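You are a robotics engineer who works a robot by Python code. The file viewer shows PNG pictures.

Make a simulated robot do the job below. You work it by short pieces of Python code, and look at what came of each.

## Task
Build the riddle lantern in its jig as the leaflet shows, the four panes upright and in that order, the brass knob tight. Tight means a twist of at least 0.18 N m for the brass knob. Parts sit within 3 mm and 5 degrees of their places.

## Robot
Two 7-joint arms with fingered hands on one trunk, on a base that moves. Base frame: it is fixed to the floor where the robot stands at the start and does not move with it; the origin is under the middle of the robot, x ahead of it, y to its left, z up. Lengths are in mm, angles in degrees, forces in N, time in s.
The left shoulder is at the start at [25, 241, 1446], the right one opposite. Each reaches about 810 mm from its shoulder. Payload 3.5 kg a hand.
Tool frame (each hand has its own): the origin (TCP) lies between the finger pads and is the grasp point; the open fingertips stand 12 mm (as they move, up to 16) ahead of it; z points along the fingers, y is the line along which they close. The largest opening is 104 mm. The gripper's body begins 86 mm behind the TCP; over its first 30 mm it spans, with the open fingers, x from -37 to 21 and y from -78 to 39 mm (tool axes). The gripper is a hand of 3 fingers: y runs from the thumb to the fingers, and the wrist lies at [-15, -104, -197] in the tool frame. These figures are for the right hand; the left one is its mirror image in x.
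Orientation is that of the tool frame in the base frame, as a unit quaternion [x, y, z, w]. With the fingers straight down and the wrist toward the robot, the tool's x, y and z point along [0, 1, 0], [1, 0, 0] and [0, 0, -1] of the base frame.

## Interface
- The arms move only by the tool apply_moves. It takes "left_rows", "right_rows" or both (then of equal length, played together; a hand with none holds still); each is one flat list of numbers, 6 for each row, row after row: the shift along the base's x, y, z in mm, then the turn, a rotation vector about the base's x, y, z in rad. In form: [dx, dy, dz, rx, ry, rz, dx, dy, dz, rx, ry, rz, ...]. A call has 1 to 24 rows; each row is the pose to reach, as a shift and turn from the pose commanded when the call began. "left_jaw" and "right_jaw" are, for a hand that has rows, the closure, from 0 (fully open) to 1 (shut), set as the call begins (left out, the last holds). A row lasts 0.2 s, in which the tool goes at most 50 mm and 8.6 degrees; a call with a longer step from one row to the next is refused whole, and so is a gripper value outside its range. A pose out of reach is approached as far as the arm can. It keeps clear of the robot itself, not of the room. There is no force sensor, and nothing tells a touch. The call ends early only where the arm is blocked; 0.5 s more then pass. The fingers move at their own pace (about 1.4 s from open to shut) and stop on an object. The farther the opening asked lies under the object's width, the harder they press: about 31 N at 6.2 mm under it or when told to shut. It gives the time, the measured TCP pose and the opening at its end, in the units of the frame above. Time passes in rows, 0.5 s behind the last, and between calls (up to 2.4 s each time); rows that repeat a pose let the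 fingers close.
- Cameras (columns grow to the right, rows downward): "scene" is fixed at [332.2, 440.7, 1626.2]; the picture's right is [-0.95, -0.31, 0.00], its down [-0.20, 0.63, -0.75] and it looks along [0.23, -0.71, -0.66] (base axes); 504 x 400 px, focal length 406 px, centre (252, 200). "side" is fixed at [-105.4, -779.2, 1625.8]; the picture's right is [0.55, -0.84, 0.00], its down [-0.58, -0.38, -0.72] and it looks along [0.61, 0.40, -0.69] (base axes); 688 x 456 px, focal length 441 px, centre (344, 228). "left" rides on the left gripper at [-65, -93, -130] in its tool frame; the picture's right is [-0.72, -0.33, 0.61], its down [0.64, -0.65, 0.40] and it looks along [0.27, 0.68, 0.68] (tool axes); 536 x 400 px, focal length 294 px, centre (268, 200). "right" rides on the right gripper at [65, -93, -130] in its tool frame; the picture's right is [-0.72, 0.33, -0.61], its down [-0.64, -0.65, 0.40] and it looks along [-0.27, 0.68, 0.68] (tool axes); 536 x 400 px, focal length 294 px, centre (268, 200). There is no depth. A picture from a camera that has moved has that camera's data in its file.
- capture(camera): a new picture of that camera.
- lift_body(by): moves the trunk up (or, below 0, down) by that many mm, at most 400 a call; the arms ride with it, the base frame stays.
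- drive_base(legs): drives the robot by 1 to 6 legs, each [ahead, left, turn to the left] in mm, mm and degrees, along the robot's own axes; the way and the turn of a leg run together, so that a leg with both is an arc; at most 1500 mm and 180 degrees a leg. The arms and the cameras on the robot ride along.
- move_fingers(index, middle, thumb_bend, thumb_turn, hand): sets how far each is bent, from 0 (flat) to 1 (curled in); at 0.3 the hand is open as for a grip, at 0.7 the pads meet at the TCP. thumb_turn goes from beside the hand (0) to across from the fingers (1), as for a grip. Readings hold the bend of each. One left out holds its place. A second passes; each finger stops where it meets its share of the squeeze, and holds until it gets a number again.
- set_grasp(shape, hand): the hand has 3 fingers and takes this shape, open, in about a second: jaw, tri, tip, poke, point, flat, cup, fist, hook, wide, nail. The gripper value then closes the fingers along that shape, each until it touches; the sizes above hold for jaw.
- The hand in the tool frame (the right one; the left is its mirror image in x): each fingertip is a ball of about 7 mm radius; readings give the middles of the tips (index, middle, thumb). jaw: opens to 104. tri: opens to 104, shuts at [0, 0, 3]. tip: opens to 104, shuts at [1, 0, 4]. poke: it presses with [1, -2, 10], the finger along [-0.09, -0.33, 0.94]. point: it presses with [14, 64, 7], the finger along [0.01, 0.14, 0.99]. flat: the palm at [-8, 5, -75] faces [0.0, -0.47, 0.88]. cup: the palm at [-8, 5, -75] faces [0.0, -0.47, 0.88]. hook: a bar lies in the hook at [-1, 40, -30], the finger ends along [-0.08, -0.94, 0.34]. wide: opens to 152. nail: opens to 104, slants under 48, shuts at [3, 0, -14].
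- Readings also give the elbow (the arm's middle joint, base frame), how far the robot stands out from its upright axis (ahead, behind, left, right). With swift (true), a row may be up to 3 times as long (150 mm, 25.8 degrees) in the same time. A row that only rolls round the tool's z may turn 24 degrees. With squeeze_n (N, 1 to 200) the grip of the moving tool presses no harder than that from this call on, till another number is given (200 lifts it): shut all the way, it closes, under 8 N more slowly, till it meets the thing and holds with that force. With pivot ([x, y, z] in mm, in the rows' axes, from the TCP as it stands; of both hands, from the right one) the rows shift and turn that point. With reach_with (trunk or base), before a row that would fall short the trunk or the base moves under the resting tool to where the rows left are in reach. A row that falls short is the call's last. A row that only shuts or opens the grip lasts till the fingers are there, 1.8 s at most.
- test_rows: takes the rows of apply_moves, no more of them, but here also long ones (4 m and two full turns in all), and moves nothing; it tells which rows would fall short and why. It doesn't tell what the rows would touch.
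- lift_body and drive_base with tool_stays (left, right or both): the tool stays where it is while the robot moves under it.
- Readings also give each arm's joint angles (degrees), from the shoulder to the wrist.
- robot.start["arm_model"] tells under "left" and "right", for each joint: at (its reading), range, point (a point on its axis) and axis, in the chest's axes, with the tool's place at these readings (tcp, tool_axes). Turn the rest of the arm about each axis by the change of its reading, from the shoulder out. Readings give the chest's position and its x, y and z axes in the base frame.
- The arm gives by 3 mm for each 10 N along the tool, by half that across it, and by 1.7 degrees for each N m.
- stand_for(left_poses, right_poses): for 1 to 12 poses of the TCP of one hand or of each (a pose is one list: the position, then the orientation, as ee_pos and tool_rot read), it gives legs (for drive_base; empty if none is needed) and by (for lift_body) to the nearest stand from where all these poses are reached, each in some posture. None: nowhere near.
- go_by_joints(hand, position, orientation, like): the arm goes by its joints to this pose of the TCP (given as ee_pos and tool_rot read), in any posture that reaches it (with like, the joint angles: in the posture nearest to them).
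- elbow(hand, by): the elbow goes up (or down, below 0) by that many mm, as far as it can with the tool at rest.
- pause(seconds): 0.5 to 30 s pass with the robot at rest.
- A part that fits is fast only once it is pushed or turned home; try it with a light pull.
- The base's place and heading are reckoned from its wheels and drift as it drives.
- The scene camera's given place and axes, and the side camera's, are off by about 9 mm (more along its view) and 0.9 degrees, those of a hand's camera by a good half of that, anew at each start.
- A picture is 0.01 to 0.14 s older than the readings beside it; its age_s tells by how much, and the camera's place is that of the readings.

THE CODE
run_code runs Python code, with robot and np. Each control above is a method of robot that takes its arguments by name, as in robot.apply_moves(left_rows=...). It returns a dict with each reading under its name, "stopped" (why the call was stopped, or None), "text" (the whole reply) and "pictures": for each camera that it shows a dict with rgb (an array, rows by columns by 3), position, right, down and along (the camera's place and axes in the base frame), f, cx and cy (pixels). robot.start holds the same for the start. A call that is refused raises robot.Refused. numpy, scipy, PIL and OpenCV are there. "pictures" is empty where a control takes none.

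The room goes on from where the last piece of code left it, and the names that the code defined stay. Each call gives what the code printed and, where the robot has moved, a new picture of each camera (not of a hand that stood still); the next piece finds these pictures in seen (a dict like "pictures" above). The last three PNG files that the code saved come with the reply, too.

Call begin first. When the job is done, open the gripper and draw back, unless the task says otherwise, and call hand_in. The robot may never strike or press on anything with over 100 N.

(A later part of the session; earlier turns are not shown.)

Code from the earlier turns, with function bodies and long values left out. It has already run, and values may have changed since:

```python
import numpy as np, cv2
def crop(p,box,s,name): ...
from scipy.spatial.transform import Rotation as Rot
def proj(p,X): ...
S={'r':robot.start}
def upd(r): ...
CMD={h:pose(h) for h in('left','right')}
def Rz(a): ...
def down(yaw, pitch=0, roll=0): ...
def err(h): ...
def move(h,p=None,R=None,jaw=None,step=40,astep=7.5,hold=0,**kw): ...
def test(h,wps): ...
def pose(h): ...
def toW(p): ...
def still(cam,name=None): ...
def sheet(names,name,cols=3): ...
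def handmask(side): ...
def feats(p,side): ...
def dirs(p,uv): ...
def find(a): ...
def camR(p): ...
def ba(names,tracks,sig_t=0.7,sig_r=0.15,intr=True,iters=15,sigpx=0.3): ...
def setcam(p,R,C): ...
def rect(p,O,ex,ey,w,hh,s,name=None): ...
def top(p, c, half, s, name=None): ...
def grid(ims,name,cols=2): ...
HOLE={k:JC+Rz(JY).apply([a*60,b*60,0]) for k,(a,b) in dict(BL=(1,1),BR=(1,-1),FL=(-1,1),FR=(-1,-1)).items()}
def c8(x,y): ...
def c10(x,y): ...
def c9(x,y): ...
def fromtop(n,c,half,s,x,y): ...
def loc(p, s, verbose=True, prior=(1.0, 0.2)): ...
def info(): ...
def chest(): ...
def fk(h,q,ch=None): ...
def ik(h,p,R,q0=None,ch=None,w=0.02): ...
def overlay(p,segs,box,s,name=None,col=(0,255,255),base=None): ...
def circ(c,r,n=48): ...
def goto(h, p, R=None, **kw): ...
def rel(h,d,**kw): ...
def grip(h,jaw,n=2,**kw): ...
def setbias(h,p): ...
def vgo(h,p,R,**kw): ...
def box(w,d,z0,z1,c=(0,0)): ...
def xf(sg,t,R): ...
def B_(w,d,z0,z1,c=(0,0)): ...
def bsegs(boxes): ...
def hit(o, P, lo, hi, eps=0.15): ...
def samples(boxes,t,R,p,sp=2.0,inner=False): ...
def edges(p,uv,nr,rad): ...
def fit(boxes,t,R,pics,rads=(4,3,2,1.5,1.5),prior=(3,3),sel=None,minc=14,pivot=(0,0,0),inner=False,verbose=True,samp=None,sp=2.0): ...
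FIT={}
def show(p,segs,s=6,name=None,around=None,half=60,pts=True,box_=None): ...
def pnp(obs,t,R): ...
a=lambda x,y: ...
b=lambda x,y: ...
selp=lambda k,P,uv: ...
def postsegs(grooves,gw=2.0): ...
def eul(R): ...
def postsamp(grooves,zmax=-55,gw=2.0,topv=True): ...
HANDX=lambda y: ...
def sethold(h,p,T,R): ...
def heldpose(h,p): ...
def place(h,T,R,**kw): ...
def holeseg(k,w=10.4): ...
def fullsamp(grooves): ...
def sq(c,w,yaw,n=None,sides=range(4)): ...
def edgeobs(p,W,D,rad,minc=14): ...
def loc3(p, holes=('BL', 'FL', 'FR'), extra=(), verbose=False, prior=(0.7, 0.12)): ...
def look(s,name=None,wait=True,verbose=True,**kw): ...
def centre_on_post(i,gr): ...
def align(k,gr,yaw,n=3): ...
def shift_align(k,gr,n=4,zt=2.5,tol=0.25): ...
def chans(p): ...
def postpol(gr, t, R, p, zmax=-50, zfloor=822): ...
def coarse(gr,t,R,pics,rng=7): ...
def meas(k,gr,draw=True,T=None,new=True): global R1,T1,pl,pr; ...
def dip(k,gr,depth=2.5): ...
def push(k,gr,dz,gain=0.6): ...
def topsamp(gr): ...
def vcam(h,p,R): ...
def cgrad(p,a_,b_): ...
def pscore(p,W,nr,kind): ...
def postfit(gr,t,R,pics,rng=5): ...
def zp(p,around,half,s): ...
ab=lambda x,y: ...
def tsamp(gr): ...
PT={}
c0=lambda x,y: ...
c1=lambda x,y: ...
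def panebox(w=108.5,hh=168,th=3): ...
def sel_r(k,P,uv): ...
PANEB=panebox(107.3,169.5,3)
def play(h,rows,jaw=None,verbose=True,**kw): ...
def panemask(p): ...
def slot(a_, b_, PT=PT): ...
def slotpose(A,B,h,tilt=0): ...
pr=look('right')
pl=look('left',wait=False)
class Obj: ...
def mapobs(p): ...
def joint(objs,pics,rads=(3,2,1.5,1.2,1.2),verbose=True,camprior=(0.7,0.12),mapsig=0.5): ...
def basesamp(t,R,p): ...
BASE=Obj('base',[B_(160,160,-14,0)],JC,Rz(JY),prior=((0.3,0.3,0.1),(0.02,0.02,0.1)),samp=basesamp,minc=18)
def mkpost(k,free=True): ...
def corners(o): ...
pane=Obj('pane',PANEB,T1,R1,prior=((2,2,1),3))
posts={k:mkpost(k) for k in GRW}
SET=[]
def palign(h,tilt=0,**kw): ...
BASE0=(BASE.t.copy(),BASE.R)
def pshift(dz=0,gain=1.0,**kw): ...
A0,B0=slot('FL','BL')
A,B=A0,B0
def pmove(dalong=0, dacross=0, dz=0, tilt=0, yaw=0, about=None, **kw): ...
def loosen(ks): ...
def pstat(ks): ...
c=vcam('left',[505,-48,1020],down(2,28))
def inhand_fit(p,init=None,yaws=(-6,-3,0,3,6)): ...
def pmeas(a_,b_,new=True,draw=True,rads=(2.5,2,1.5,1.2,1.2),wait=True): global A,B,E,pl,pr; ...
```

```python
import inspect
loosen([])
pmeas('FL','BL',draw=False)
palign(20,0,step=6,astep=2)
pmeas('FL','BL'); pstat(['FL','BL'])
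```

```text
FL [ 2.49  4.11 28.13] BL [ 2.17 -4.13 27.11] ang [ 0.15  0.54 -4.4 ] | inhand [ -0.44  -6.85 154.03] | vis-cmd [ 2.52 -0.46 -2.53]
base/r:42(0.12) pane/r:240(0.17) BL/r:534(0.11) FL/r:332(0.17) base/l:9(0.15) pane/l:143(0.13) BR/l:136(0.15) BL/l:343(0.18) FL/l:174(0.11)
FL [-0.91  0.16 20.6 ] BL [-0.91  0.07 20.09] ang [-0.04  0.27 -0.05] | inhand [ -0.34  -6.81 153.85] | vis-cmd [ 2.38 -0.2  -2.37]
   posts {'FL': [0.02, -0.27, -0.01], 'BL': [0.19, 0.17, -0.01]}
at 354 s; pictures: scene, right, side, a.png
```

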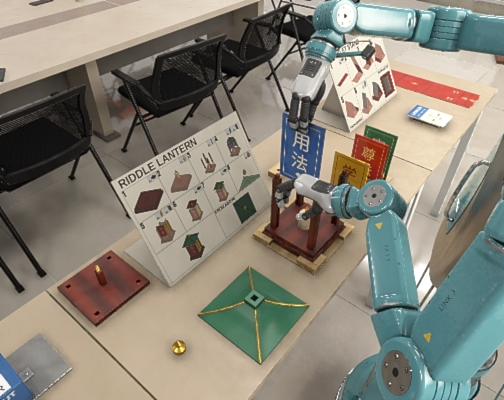

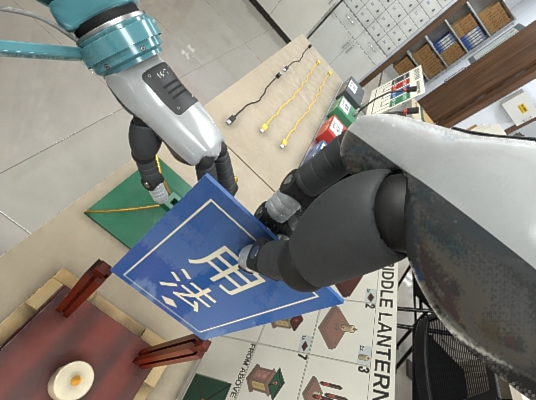

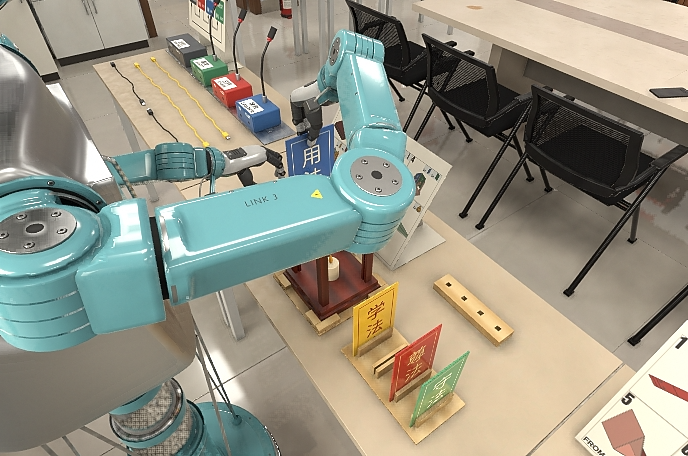

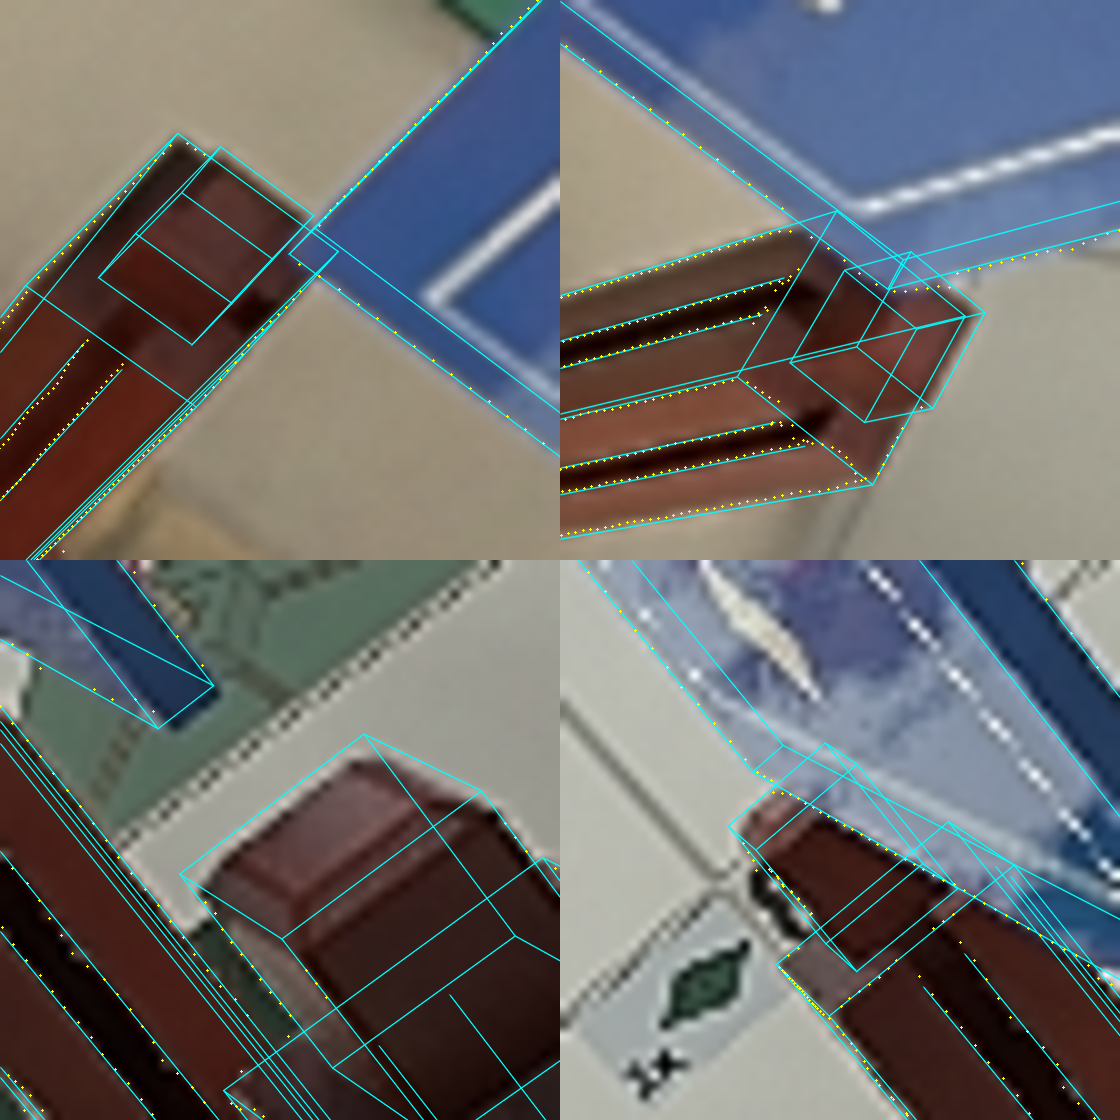

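```python
pmove(0.7,-0.1,-6,tilt=1.75,step=4,astep=1)
pmeas('FL','BL',draw=False)
e=E.mean(0)
pmove(-e[0]-0.4,-E[1,1],-(E[1,2]-3.0),step=4)
pmeas('FL','BL'); pstat(['FL','BL'])
```

```text
FL [-1.   -0.39 17.02] BL [-1.1   1.36 12.73] ang [-0.16  2.29  0.94] | inhand [  0.34  -7.39 153.84] | vis-cmd [ 1.7   0.65 -1.82]
base/r:45(0.10) pane/r:240(0.17) BL/r:522(0.13) FL/r:398(0.19) base/l:9(0.29) pane/l:152(0.13) BR/l:136(0.14) BL/l:317(0.19) FL/l:182(0.11)
FL [ 0.22 -2.15  6.86] BL [ 0.11 -0.42  2.31] ang [-0.13  2.43  0.92] | inhand [  0.61  -7.29 154.04] | vis-cmd [ 2.72 -0.11 -2.2 ]
   posts {'FL': [0.0, -0.28, -0.02], 'BL': [0.18, 0.14, 0.0]}
at 357 s; pictures: scene, right, side, a.png
```

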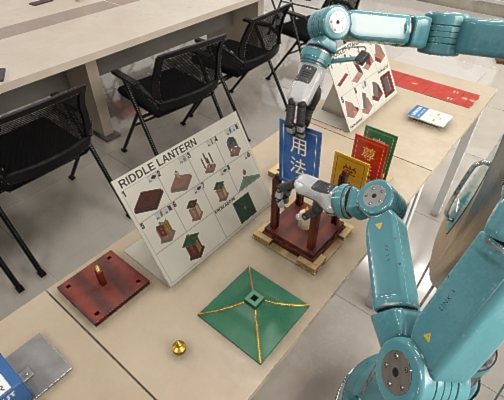

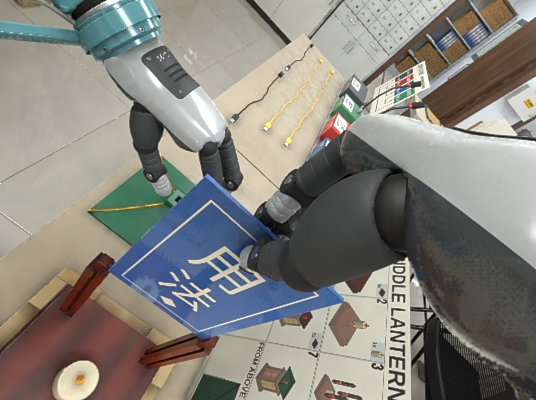

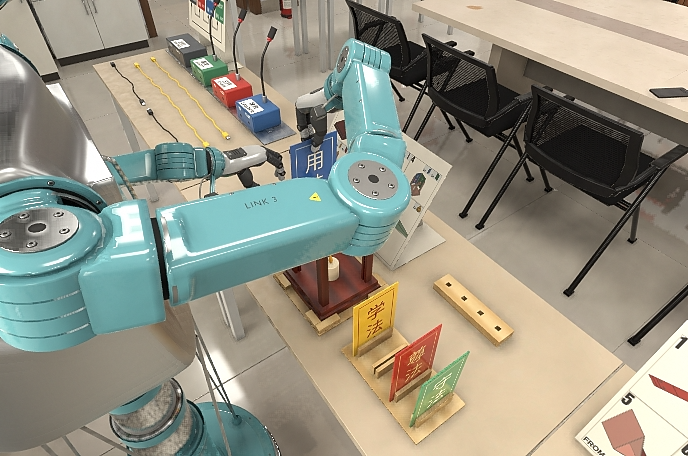

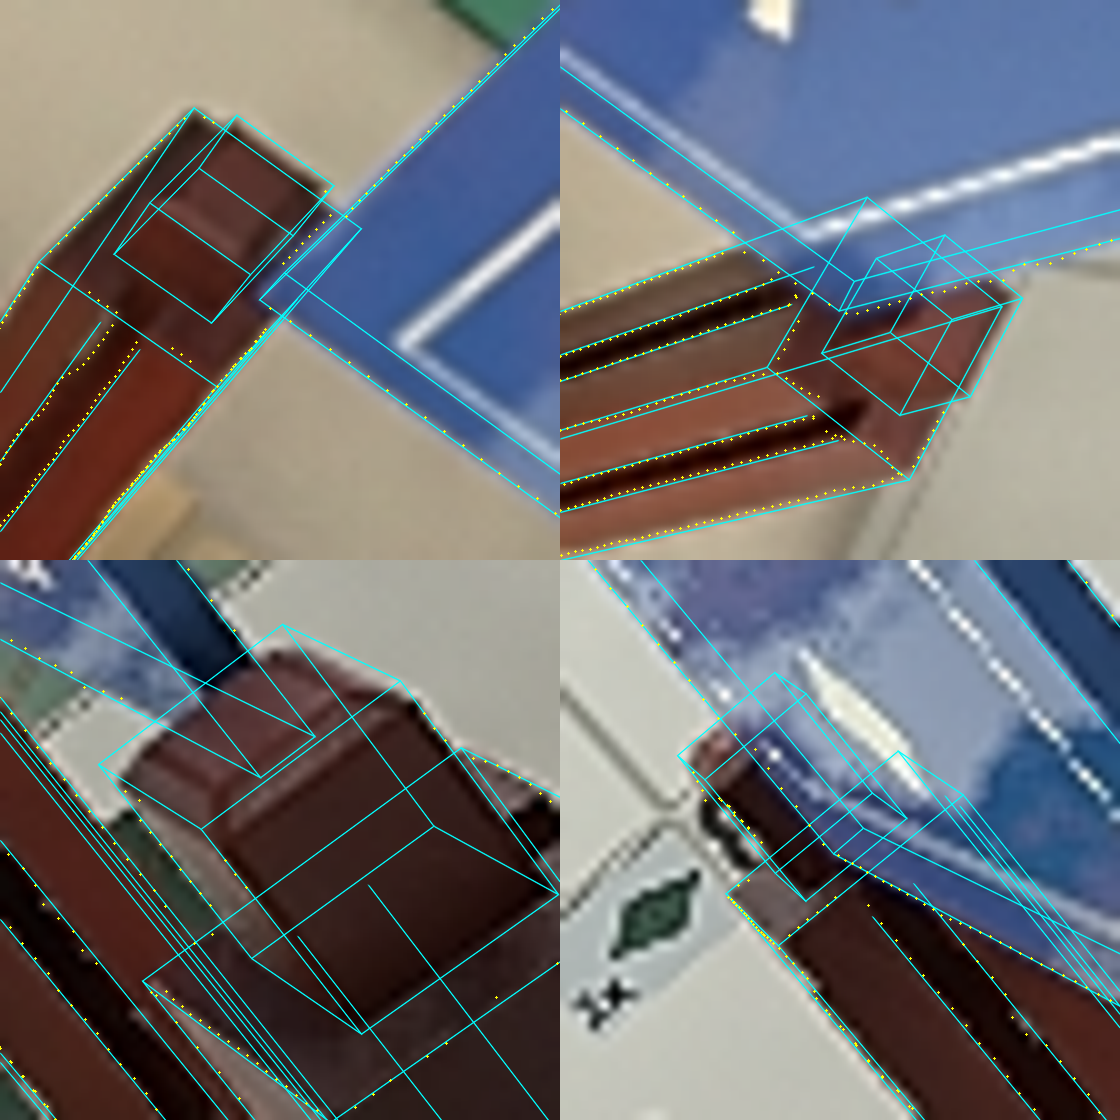

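```python
pmove(-0.5,0.42,0,yaw=-0.92,about=1,step=4)
pmeas('FL','BL',draw=False)
print(pose('right')[0]-CMD['right'][0], err('right'))
upd(robot.pause(seconds=2))
pmeas('FL','BL'); pstat(['FL','BL'])
print(pose('right')[0]-CMD['right'][0], err('right'))
```

```text
FL [-0.25  0.01  6.71] BL [-0.34  0.3   2.35] ang [-0.13  2.33  0.16] | inhand [  0.37  -7.41 153.89] | vis-cmd [ 2.47  0.24 -2.4 ]
[ 2.9  -0.02 -2.72] (array([ 2.9 , -0.02, -2.72]), array([0.13, 0.06, 0.27]))
base/r:41(0.11) pane/r:240(0.17) BL/r:519(0.14) FL/r:400(0.16) base/l:9(0.21) pane/l:153(0.12) BR/l:134(0.15) BL/l:310(0.19) FL/l:174(0.11)
FL [-0.25  0.05  6.67] BL [-0.34  0.34  2.33] ang [-0.14  2.32  0.16] | inhand [  0.37  -7.43 153.9 ] | vis-cmd [ 2.45  0.26 -2.42]
   posts {'FL': [0.05, -0.23, -0.03], 'BL': [0.06, 0.22, 0.01]}
[ 2.9  -0.02 -2.62] (array([ 2.9 , -0.02, -2.62]), array([0.13, 0.06, 0.27]))
at 361 s; pictures: scene, side, a.png
```

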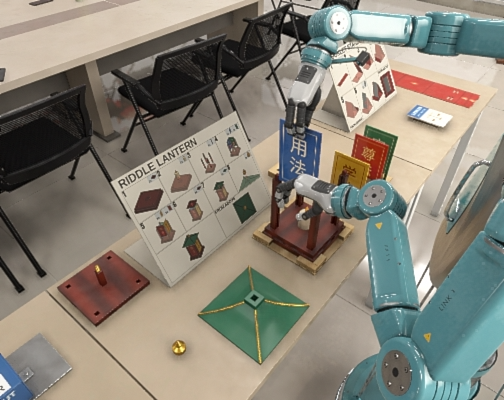

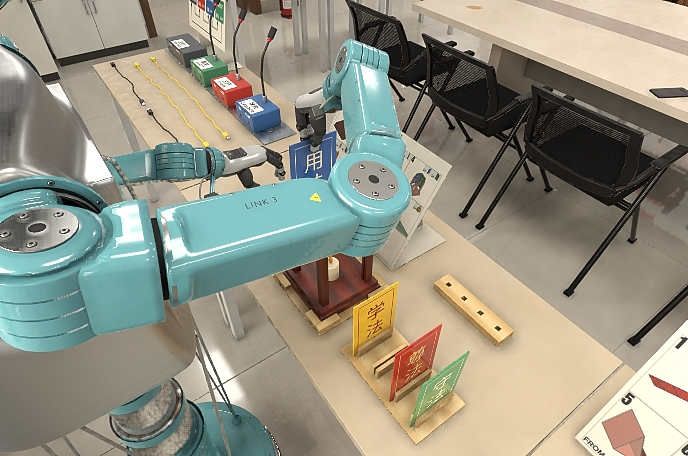

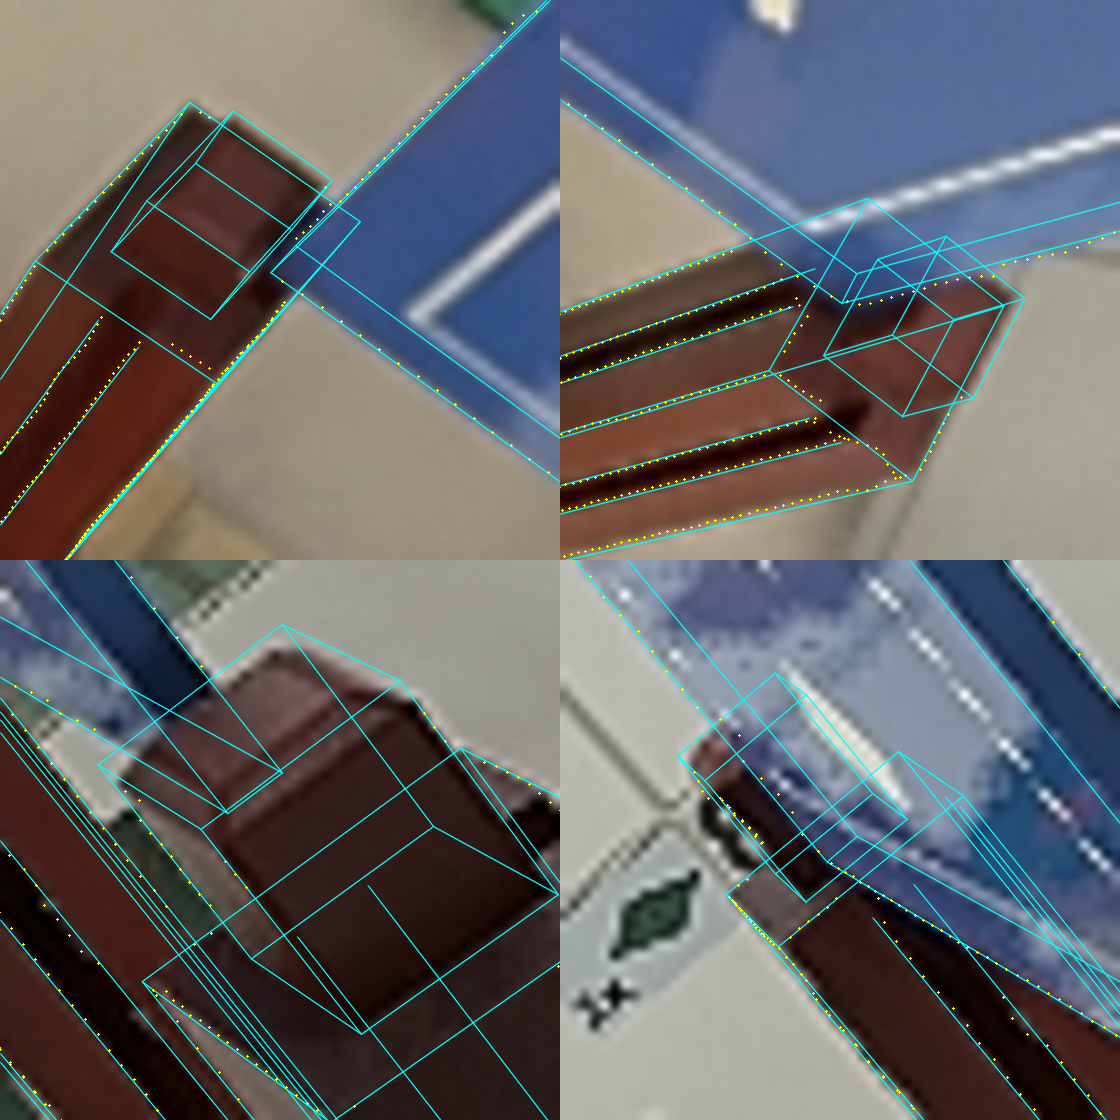

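```python
pmove(0,-0.25,-3.9,step=1.5)
loosen(['BL'])
pmeas('FL','BL'); pstat(['FL','BL'])
```

```text
base/r:41(0.10) pane/r:240(0.18) BL/r:516(0.14) FL/r:398(0.16) base/l:9(0.25) pane/l:150(0.14) BR/l:133(0.16) BL/l:304(0.19) FL/l:178(0.11)
FL [-0.15  0.05  3.54] BL [-0.24  0.31 -0.85] ang [-0.13  2.35  0.14] | inhand [  0.36  -7.39 154.02] | vis-cmd [ 2.7   0.45 -1.55]
   posts {'FL': [0.07, -0.22, -0.02], 'BL': [0.2, 0.2, -0.01]}
at 362 s; pictures: scene, right, side, a.png
```

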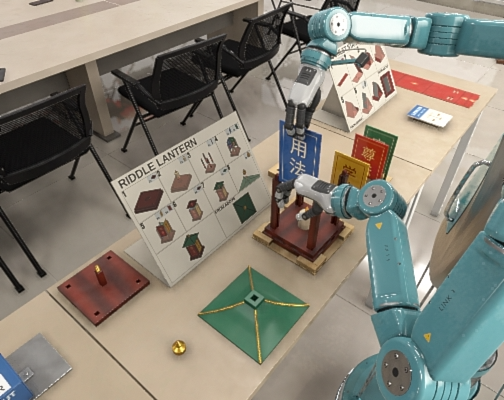

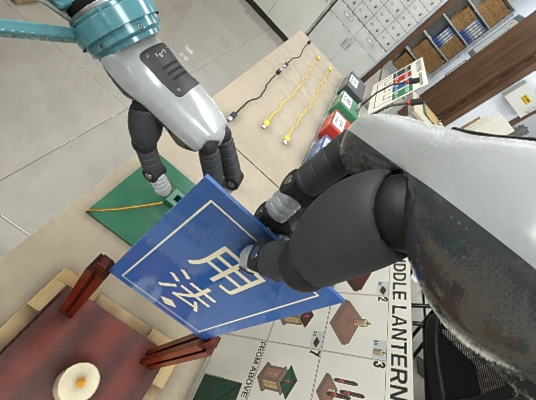

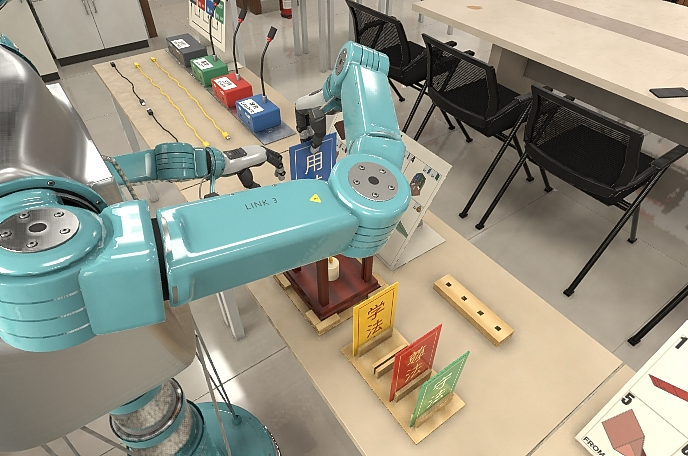

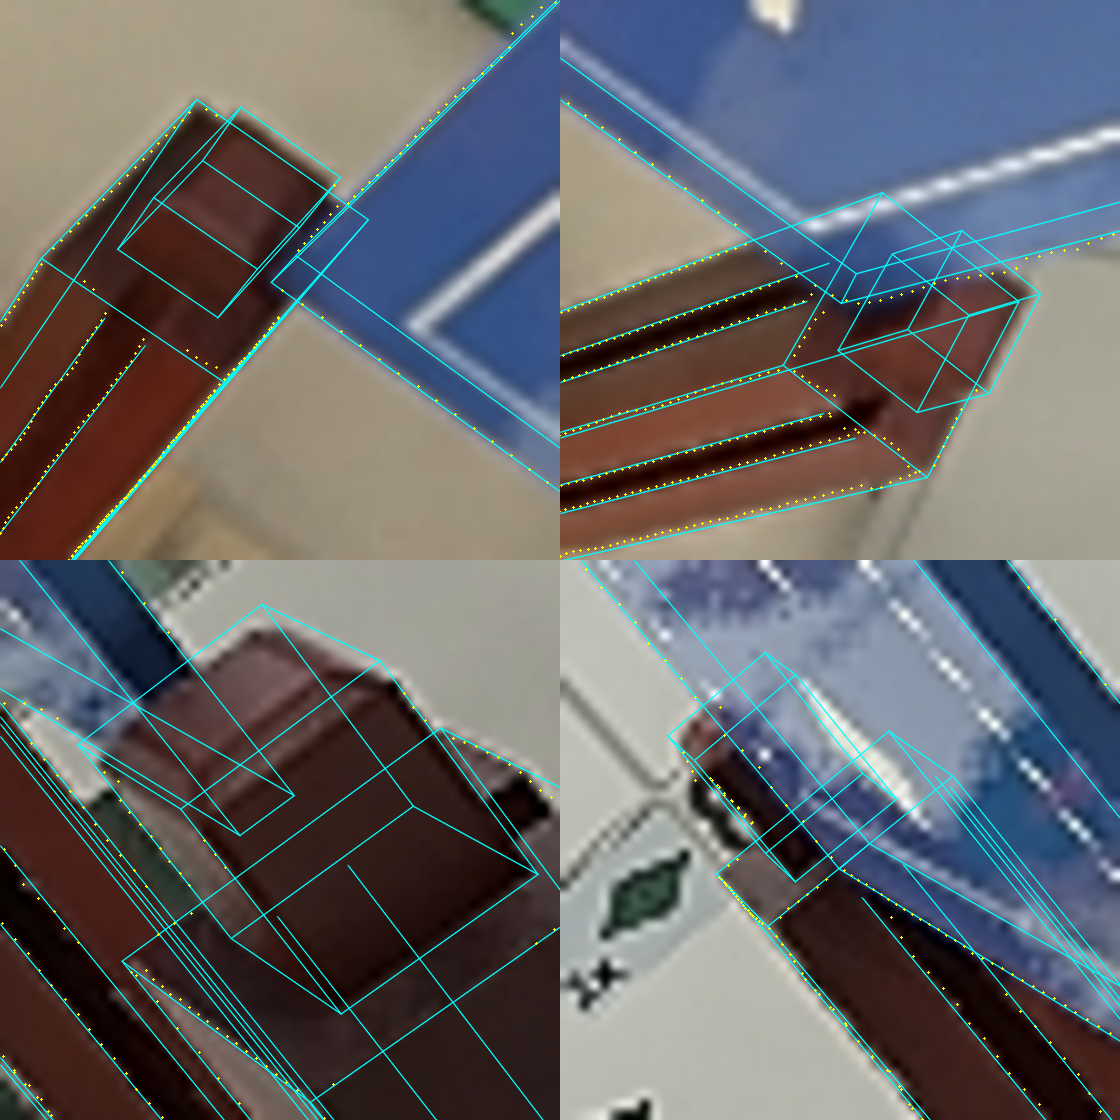

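```python
pmove(0,0,-2.0,step=1)
pmeas('FL','BL'); pstat(['FL','BL'])
```

```text
base/r:42(0.07) pane/r:238(0.16) BL/r:517(0.14) FL/r:397(0.19) base/l:9(0.22) pane/l:148(0.12) BR/l:132(0.16) BL/l:300(0.19) FL/l:176(0.11)
FL [-0.16  0.02  0.8 ] BL [-0.26  0.29 -3.66] ang [-0.19  2.38  0.14] | inhand [  0.38  -7.45 154.05] | vis-cmd [ 2.69  0.6  -2.3 ]
   posts {'FL': [0.02, -0.21, -0.02], 'BL': [0.09, 0.19, 0.0]}
at 363 s; pictures: scene, right, side, a.png
```

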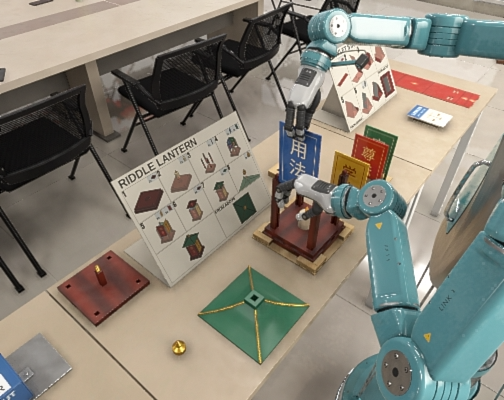

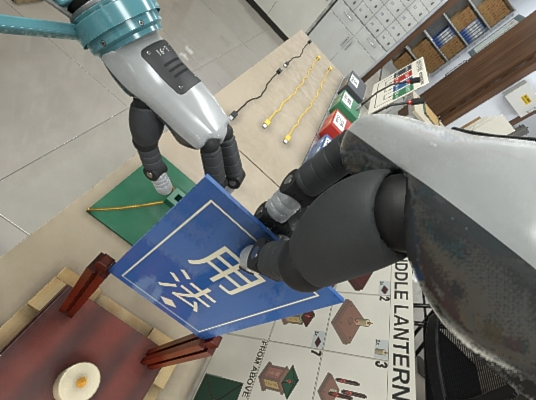

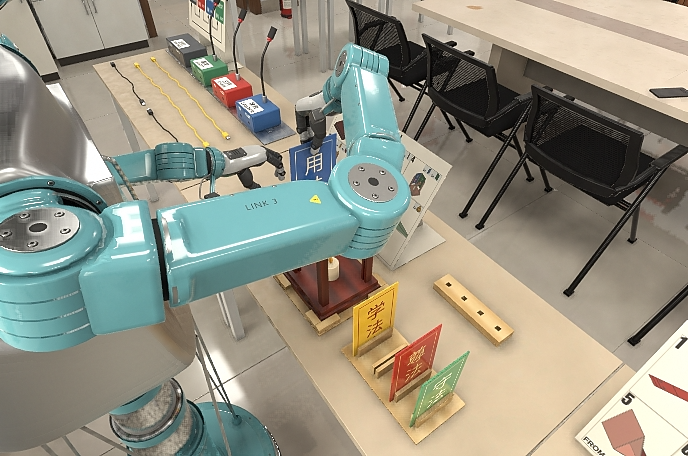

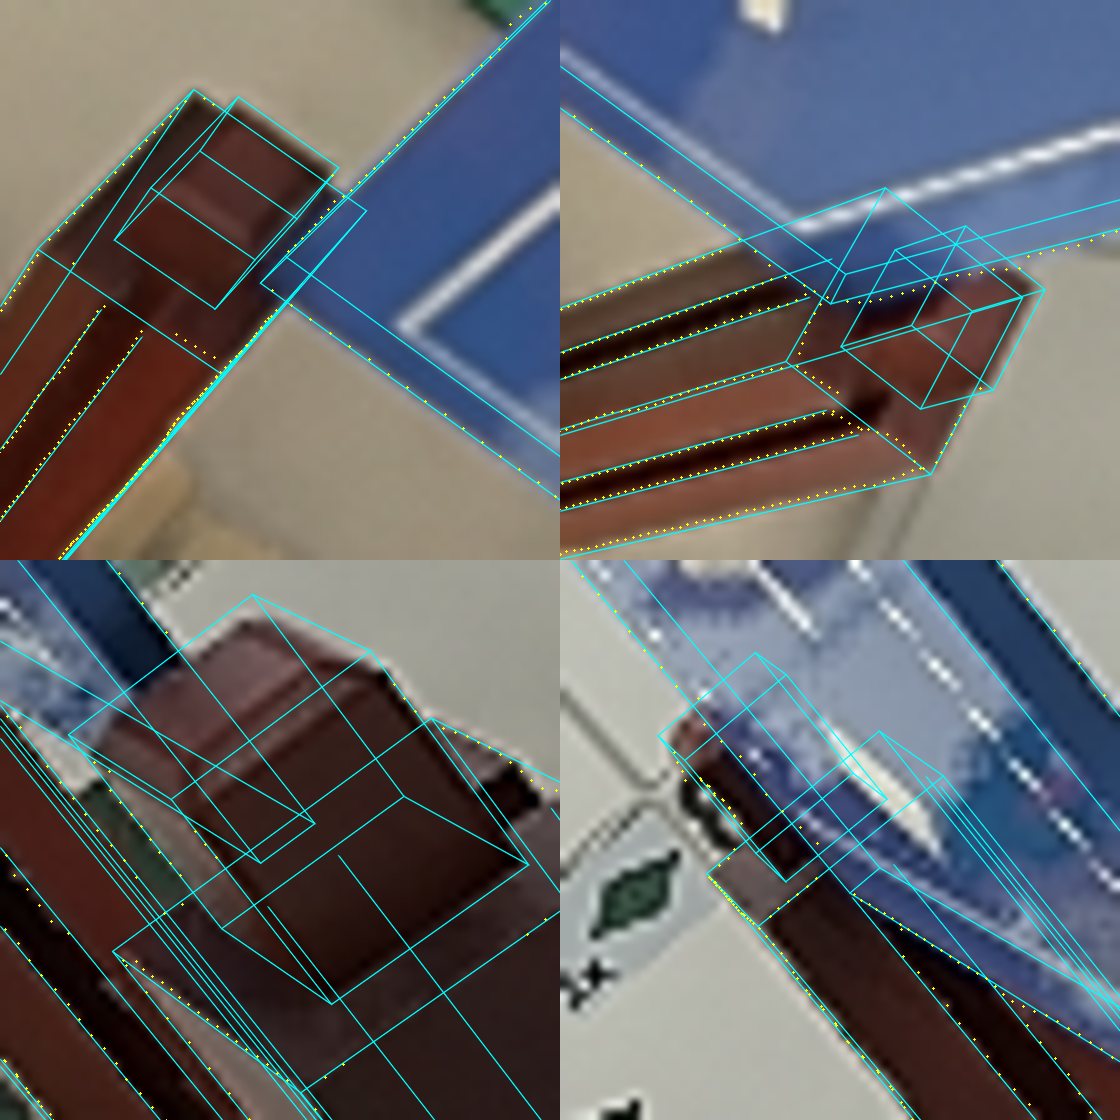

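```python
pmove(0,0,-3.0,step=1)
loosen(['FL','BL'])
pmeas('FL','BL'); pstat(['FL','BL'])
```

```text
base/r:36(0.11) pane/r:232(0.18) BL/r:507(0.12) FL/r:395(0.20) base/l:9(0.18) pane/l:149(0.11) BR/l:134(0.12) BL/l:323(0.24) FL/l:180(0.10)
FL [-0.76  0.49 -2.1 ] BL [-0.86  0.19 -6.55] ang [-0.28  2.38 -0.16] | inhand [  0.34  -7.7  154.02] | vis-cmd [ 2.27  1.3  -2.22]
   posts {'FL': [0.15, -0.2, -0.03], 'BL': [0.33, 0.77, -0.0]}
at 364 s; pictures: scene, side, a.png
```

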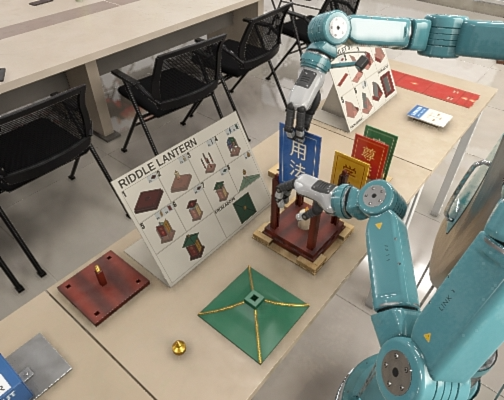

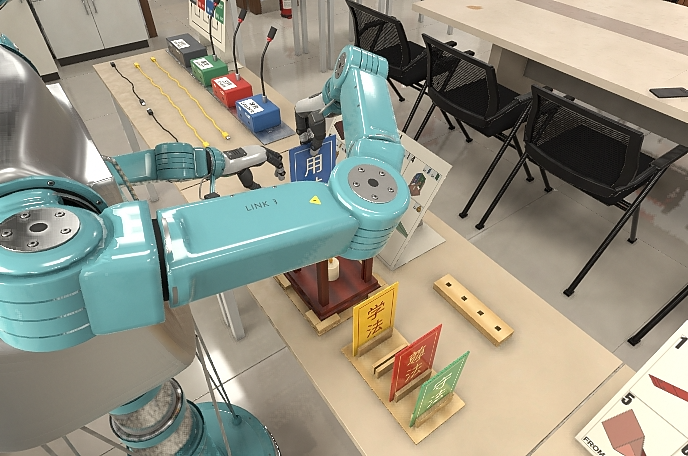

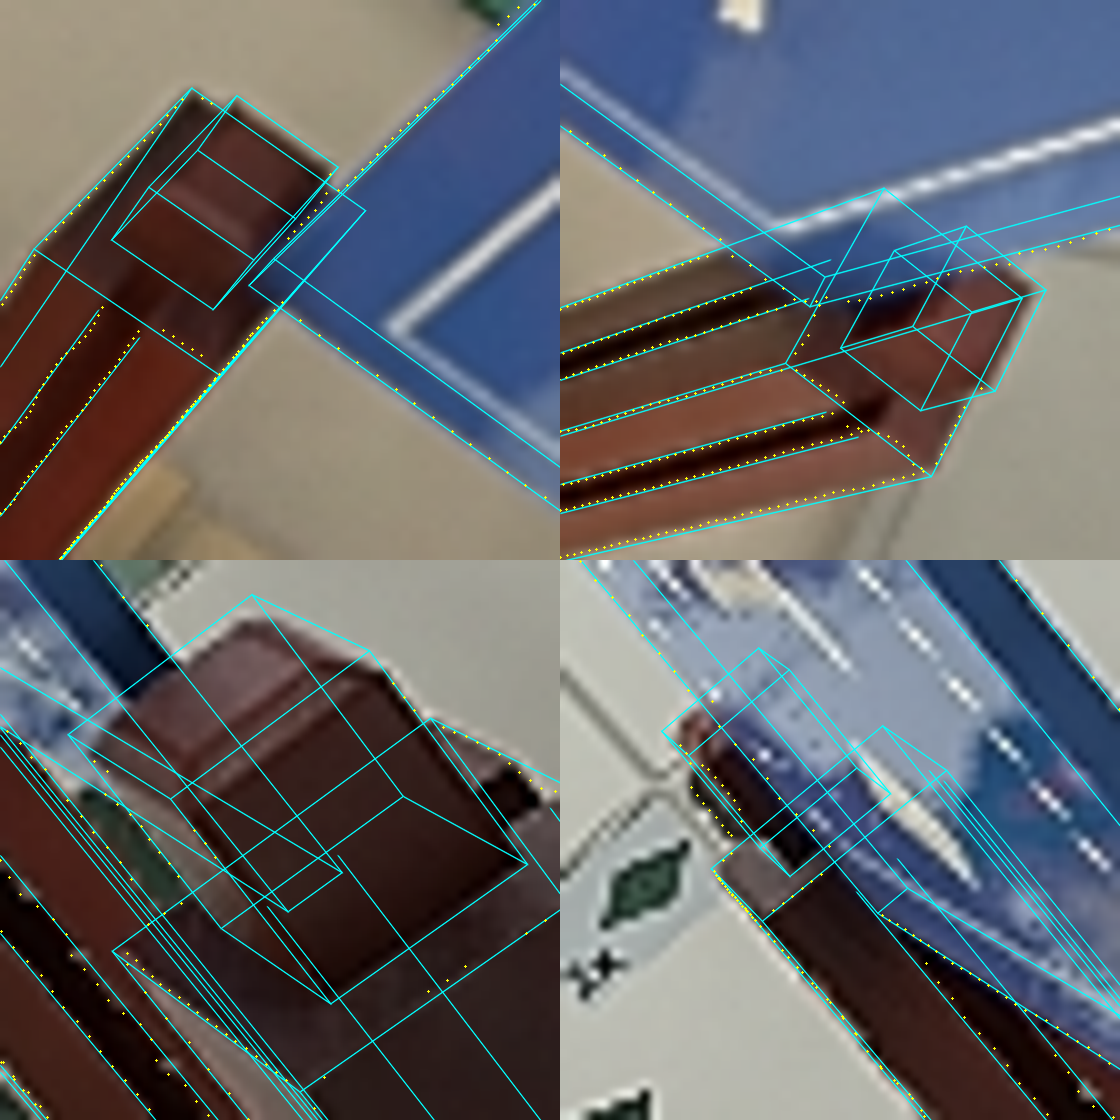

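```python
def A0B0(a_,b_):
    global A,B
    A,B=slot(a_,b_)
A0B0('FL','BL')
palign(-15,0,step=3,astep=0.6)
pmeas('FL','BL',draw=False); pstat(['FL','BL'])
if np.abs(E[:,:2]).max()<1.5 and E[:,2].mean()<-13:
    A0B0('FL','BL'); palign(-45,0,step=6,astep=0.6)
    pmeas('FL','BL'); pstat(['FL','BL'])
```

```text
FL [ -0.42  -0.23 -15.19] BL [ -0.42  -0.23 -15.14] ang [ 0.01 -0.03 -0.  ] | inhand [  0.45  -6.8  154.09] | vis-cmd [ 1.7  -0.32 -2.37]
   posts {'FL': [0.04, -0.92, -0.03], 'BL': [-0.06, -1.52, 0.02]}
base/r:45(0.08) pane/r:193(0.15) BL/r:479(0.14) FL/r:340(0.22) base/l:9(0.07) pane/l:115(0.17) BR/l:130(0.14) BL/l:276(0.25) FL/l:179(0.10)
FL [  0.19   0.31 -44.95] BL [  0.19  -0.02 -45.59] ang [-0.3   0.34 -0.18] | inhand [  1.04  -7.53 154.36] | vis-cmd [ 2.9   0.47 -2.35]
   posts {'FL': [0.11, -0.28, -0.03], 'BL': [0.28, 0.25, -0.01]}
at 368 s; pictures: scene, right, side, a.png
```

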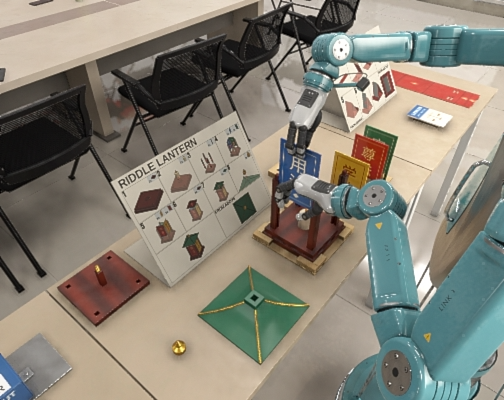

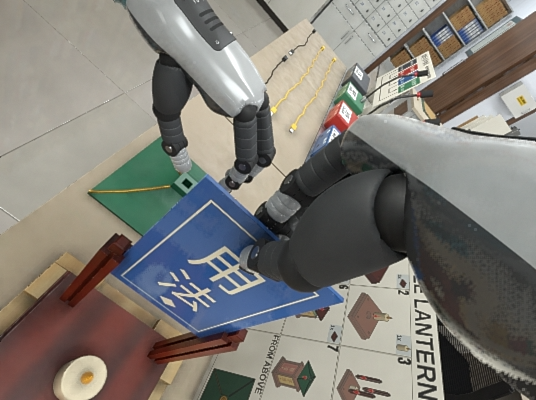

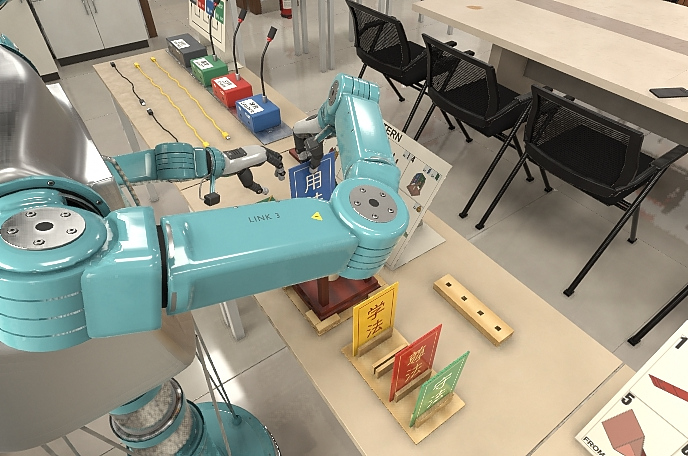

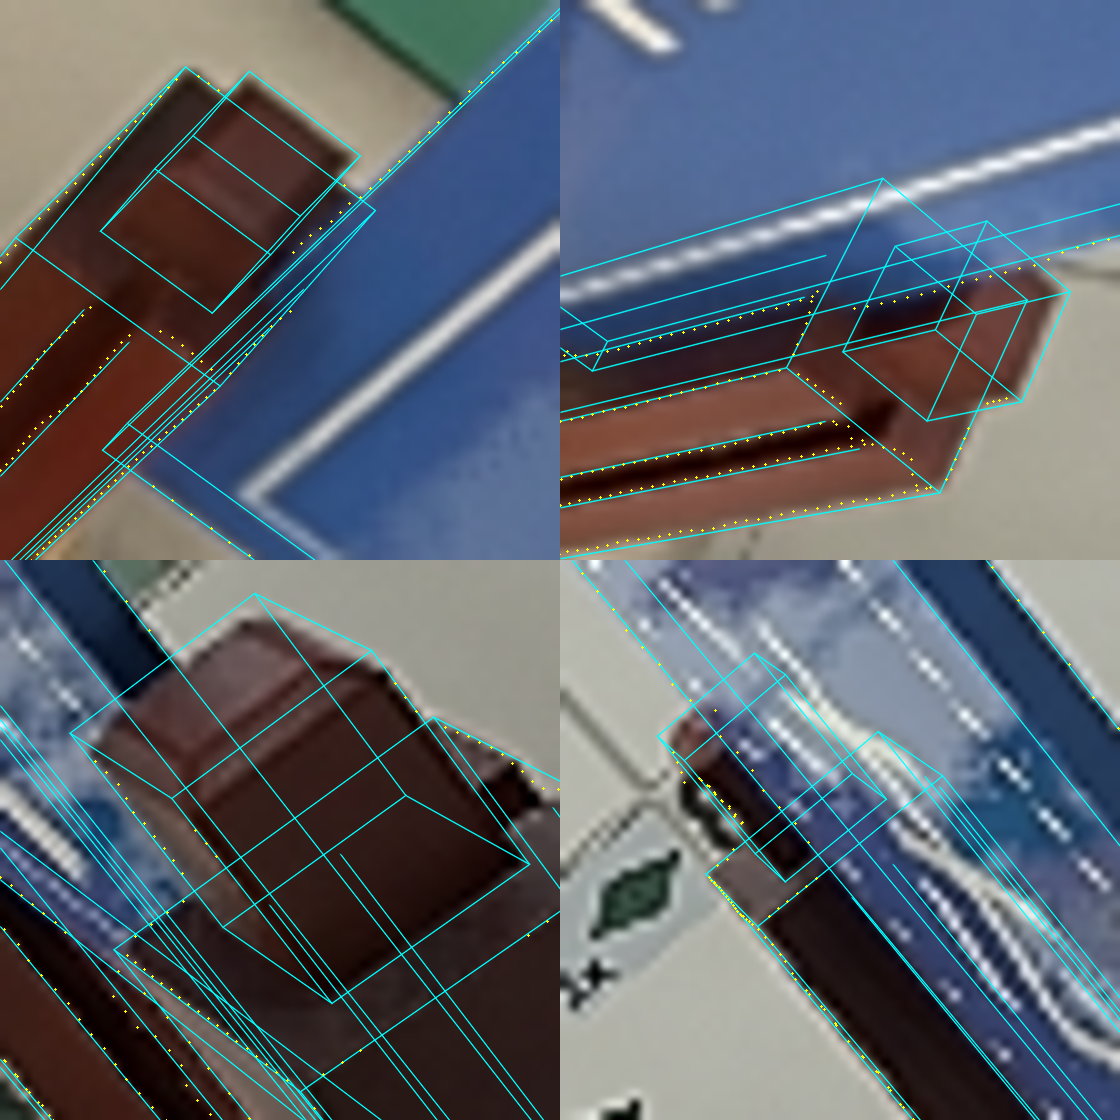

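```python
rel('left',[-10,25,0])
for hh in (-100,-155):
    A0B0('FL','BL'); palign(hh,0,step=10,astep=0.6)
    pmeas('FL','BL',draw=(hh==-155)); pstat(['FL','BL'])
    if not(np.abs(E[:,:2]).max()<1.8 and abs(E[:,2].mean()-hh)<2): break
```

```text
left at [ 493.19  -22.82 1020.  ] err [-1.81  0.18 -0.  ] [0.02 0.15 0.04] gap 30.1 t 369.0
FL [   2.42   -2.14 -101.59] BL [  1.76   9.55 -99.51] ang [ 0.09 -1.11  6.26] | inhand [ -1.22  -3.57 154.87] | vis-cmd [ 2.17 -0.3  -2.64]
   posts {'FL': [-0.22, -0.2, 0.02], 'BL': [-0.42, 0.37, -0.01]}
at 371 s; pictures: scene, right, left, side
```

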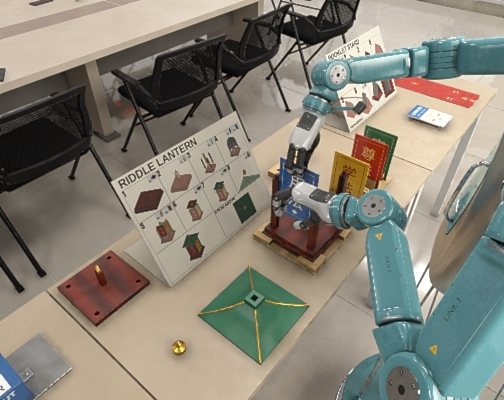

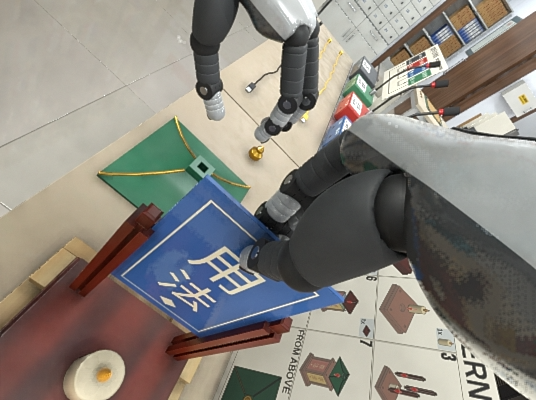

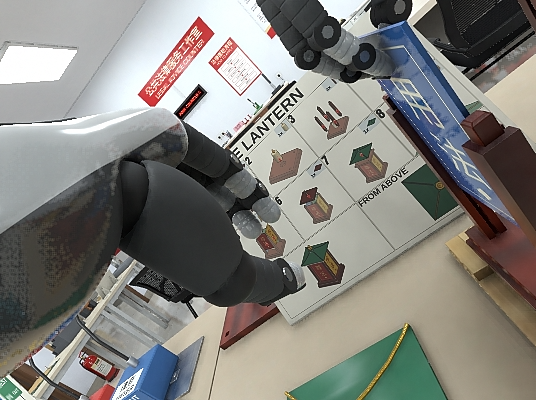

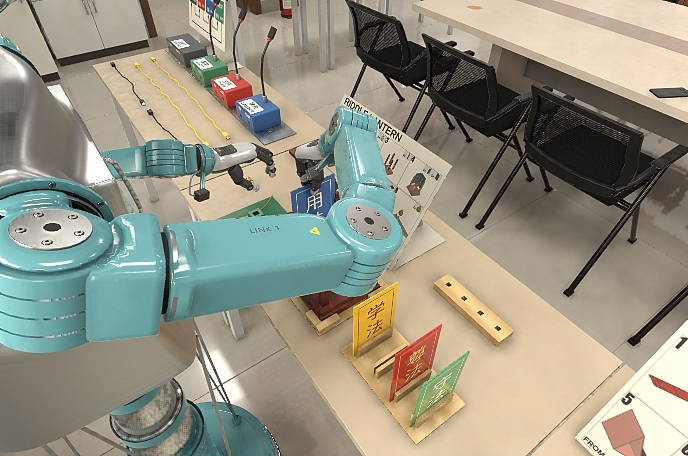

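```python
pane.t,pane.R=heldpose('right',pr)
pmeas('FL','BL',new=False); pstat(['FL','BL'])
def pm2(a_,b_,draw=False):
    global pr,pl
    pr=look('right',verbose=False);pl=look('left',wait=False,verbose=False);panemask(pr);panemask(pl)
    pane.t,pane.R=heldpose('right',pr)
    pmeas(a_,b_,new=False,draw=draw); pstat([a_,b_]); return E
```

```text
base/r:36(0.09) pane/r:134(0.13) BL/r:391(0.13) FL/r:343(0.20) base/l:4(0.13) pane/l:139(0.30) BR/l:19(0.17) BL/l:292(0.12) FL/l:138(0.12)
FL [   0.58    0.12 -100.8 ] BL [   0.57   -0.36 -100.22] ang [-0.01 -0.31 -0.26] | inhand [  0.49  -7.45 154.75] | vis-cmd [ 2.35 -0.13 -2.49]
   posts {'FL': [-0.11, -0.28, -0.04], 'BL': [-0.48, 0.27, 0.05]}
at 371 s; pictures: a.png
```

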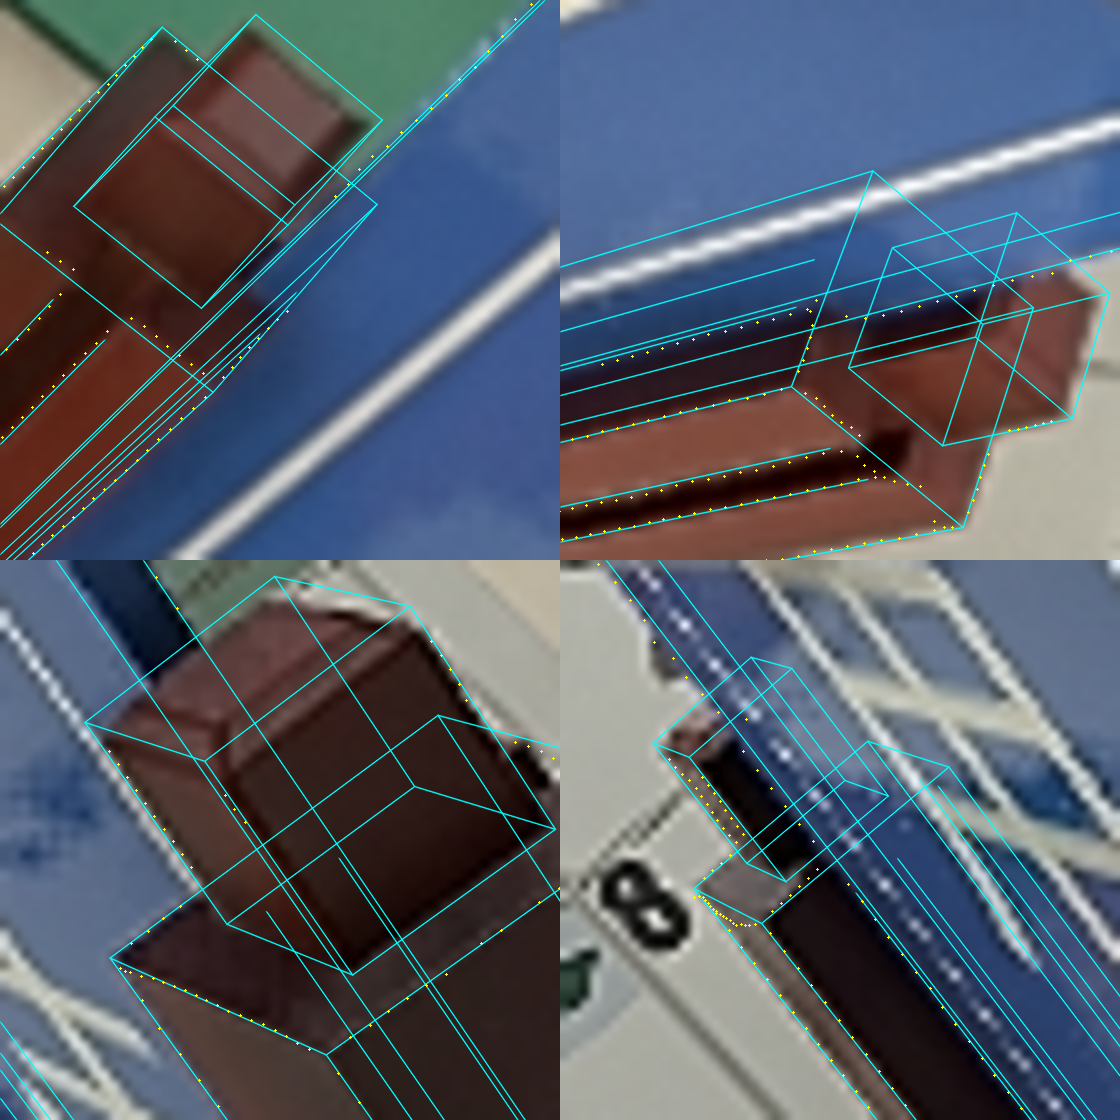

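```python
setbias('right',pr)
def pgo(a_,b_,h,step=10):
    A0B0(a_,b_); place('right',*slotpose(A,B,h,0),verbose=False,step=step,astep=0.6)
pgo('FL','BL',-150); pm2('FL','BL')
if np.abs(E[:,:2]).max()<1.8 and abs(E[:,2].mean()+150)<2:
    rel('right',[0,0,-17],step=4); pm2('FL','BL')
crop(pr,(0,130,380,400),3,'a.png')
```

```text
FL [   0.69   -0.32 -150.87] BL [   0.69   -0.36 -150.58] ang [-0.2  -0.16 -0.02] | inhand [ -0.32  -7.46 155.34] | vis-cmd [ 1.26 -0.67 -2.27]
   posts {'FL': [-0.15, 0.31, -0.02], 'BL': [-0.1, 0.27, 0.02]}
right at [ 550.67 -142.38  975.7 ] err [ 2.32 -0.44 -3.42] [-0.25 -0.1   0.04] gap 0.0 t 374.4
FL [   1.69   -0.63 -167.64] BL [   1.69   -0.8  -167.12] ang [-0.37 -0.28 -0.09] | inhand [ -0.69  -7.69 155.45] | vis-cmd [ 2.44 -0.64 -1.83]
   posts {'FL': [0.02, 0.36, -0.02], 'BL': [0.3, 0.57, -0.03]}
at 375 s; pictures: scene, right, side, a.png
```

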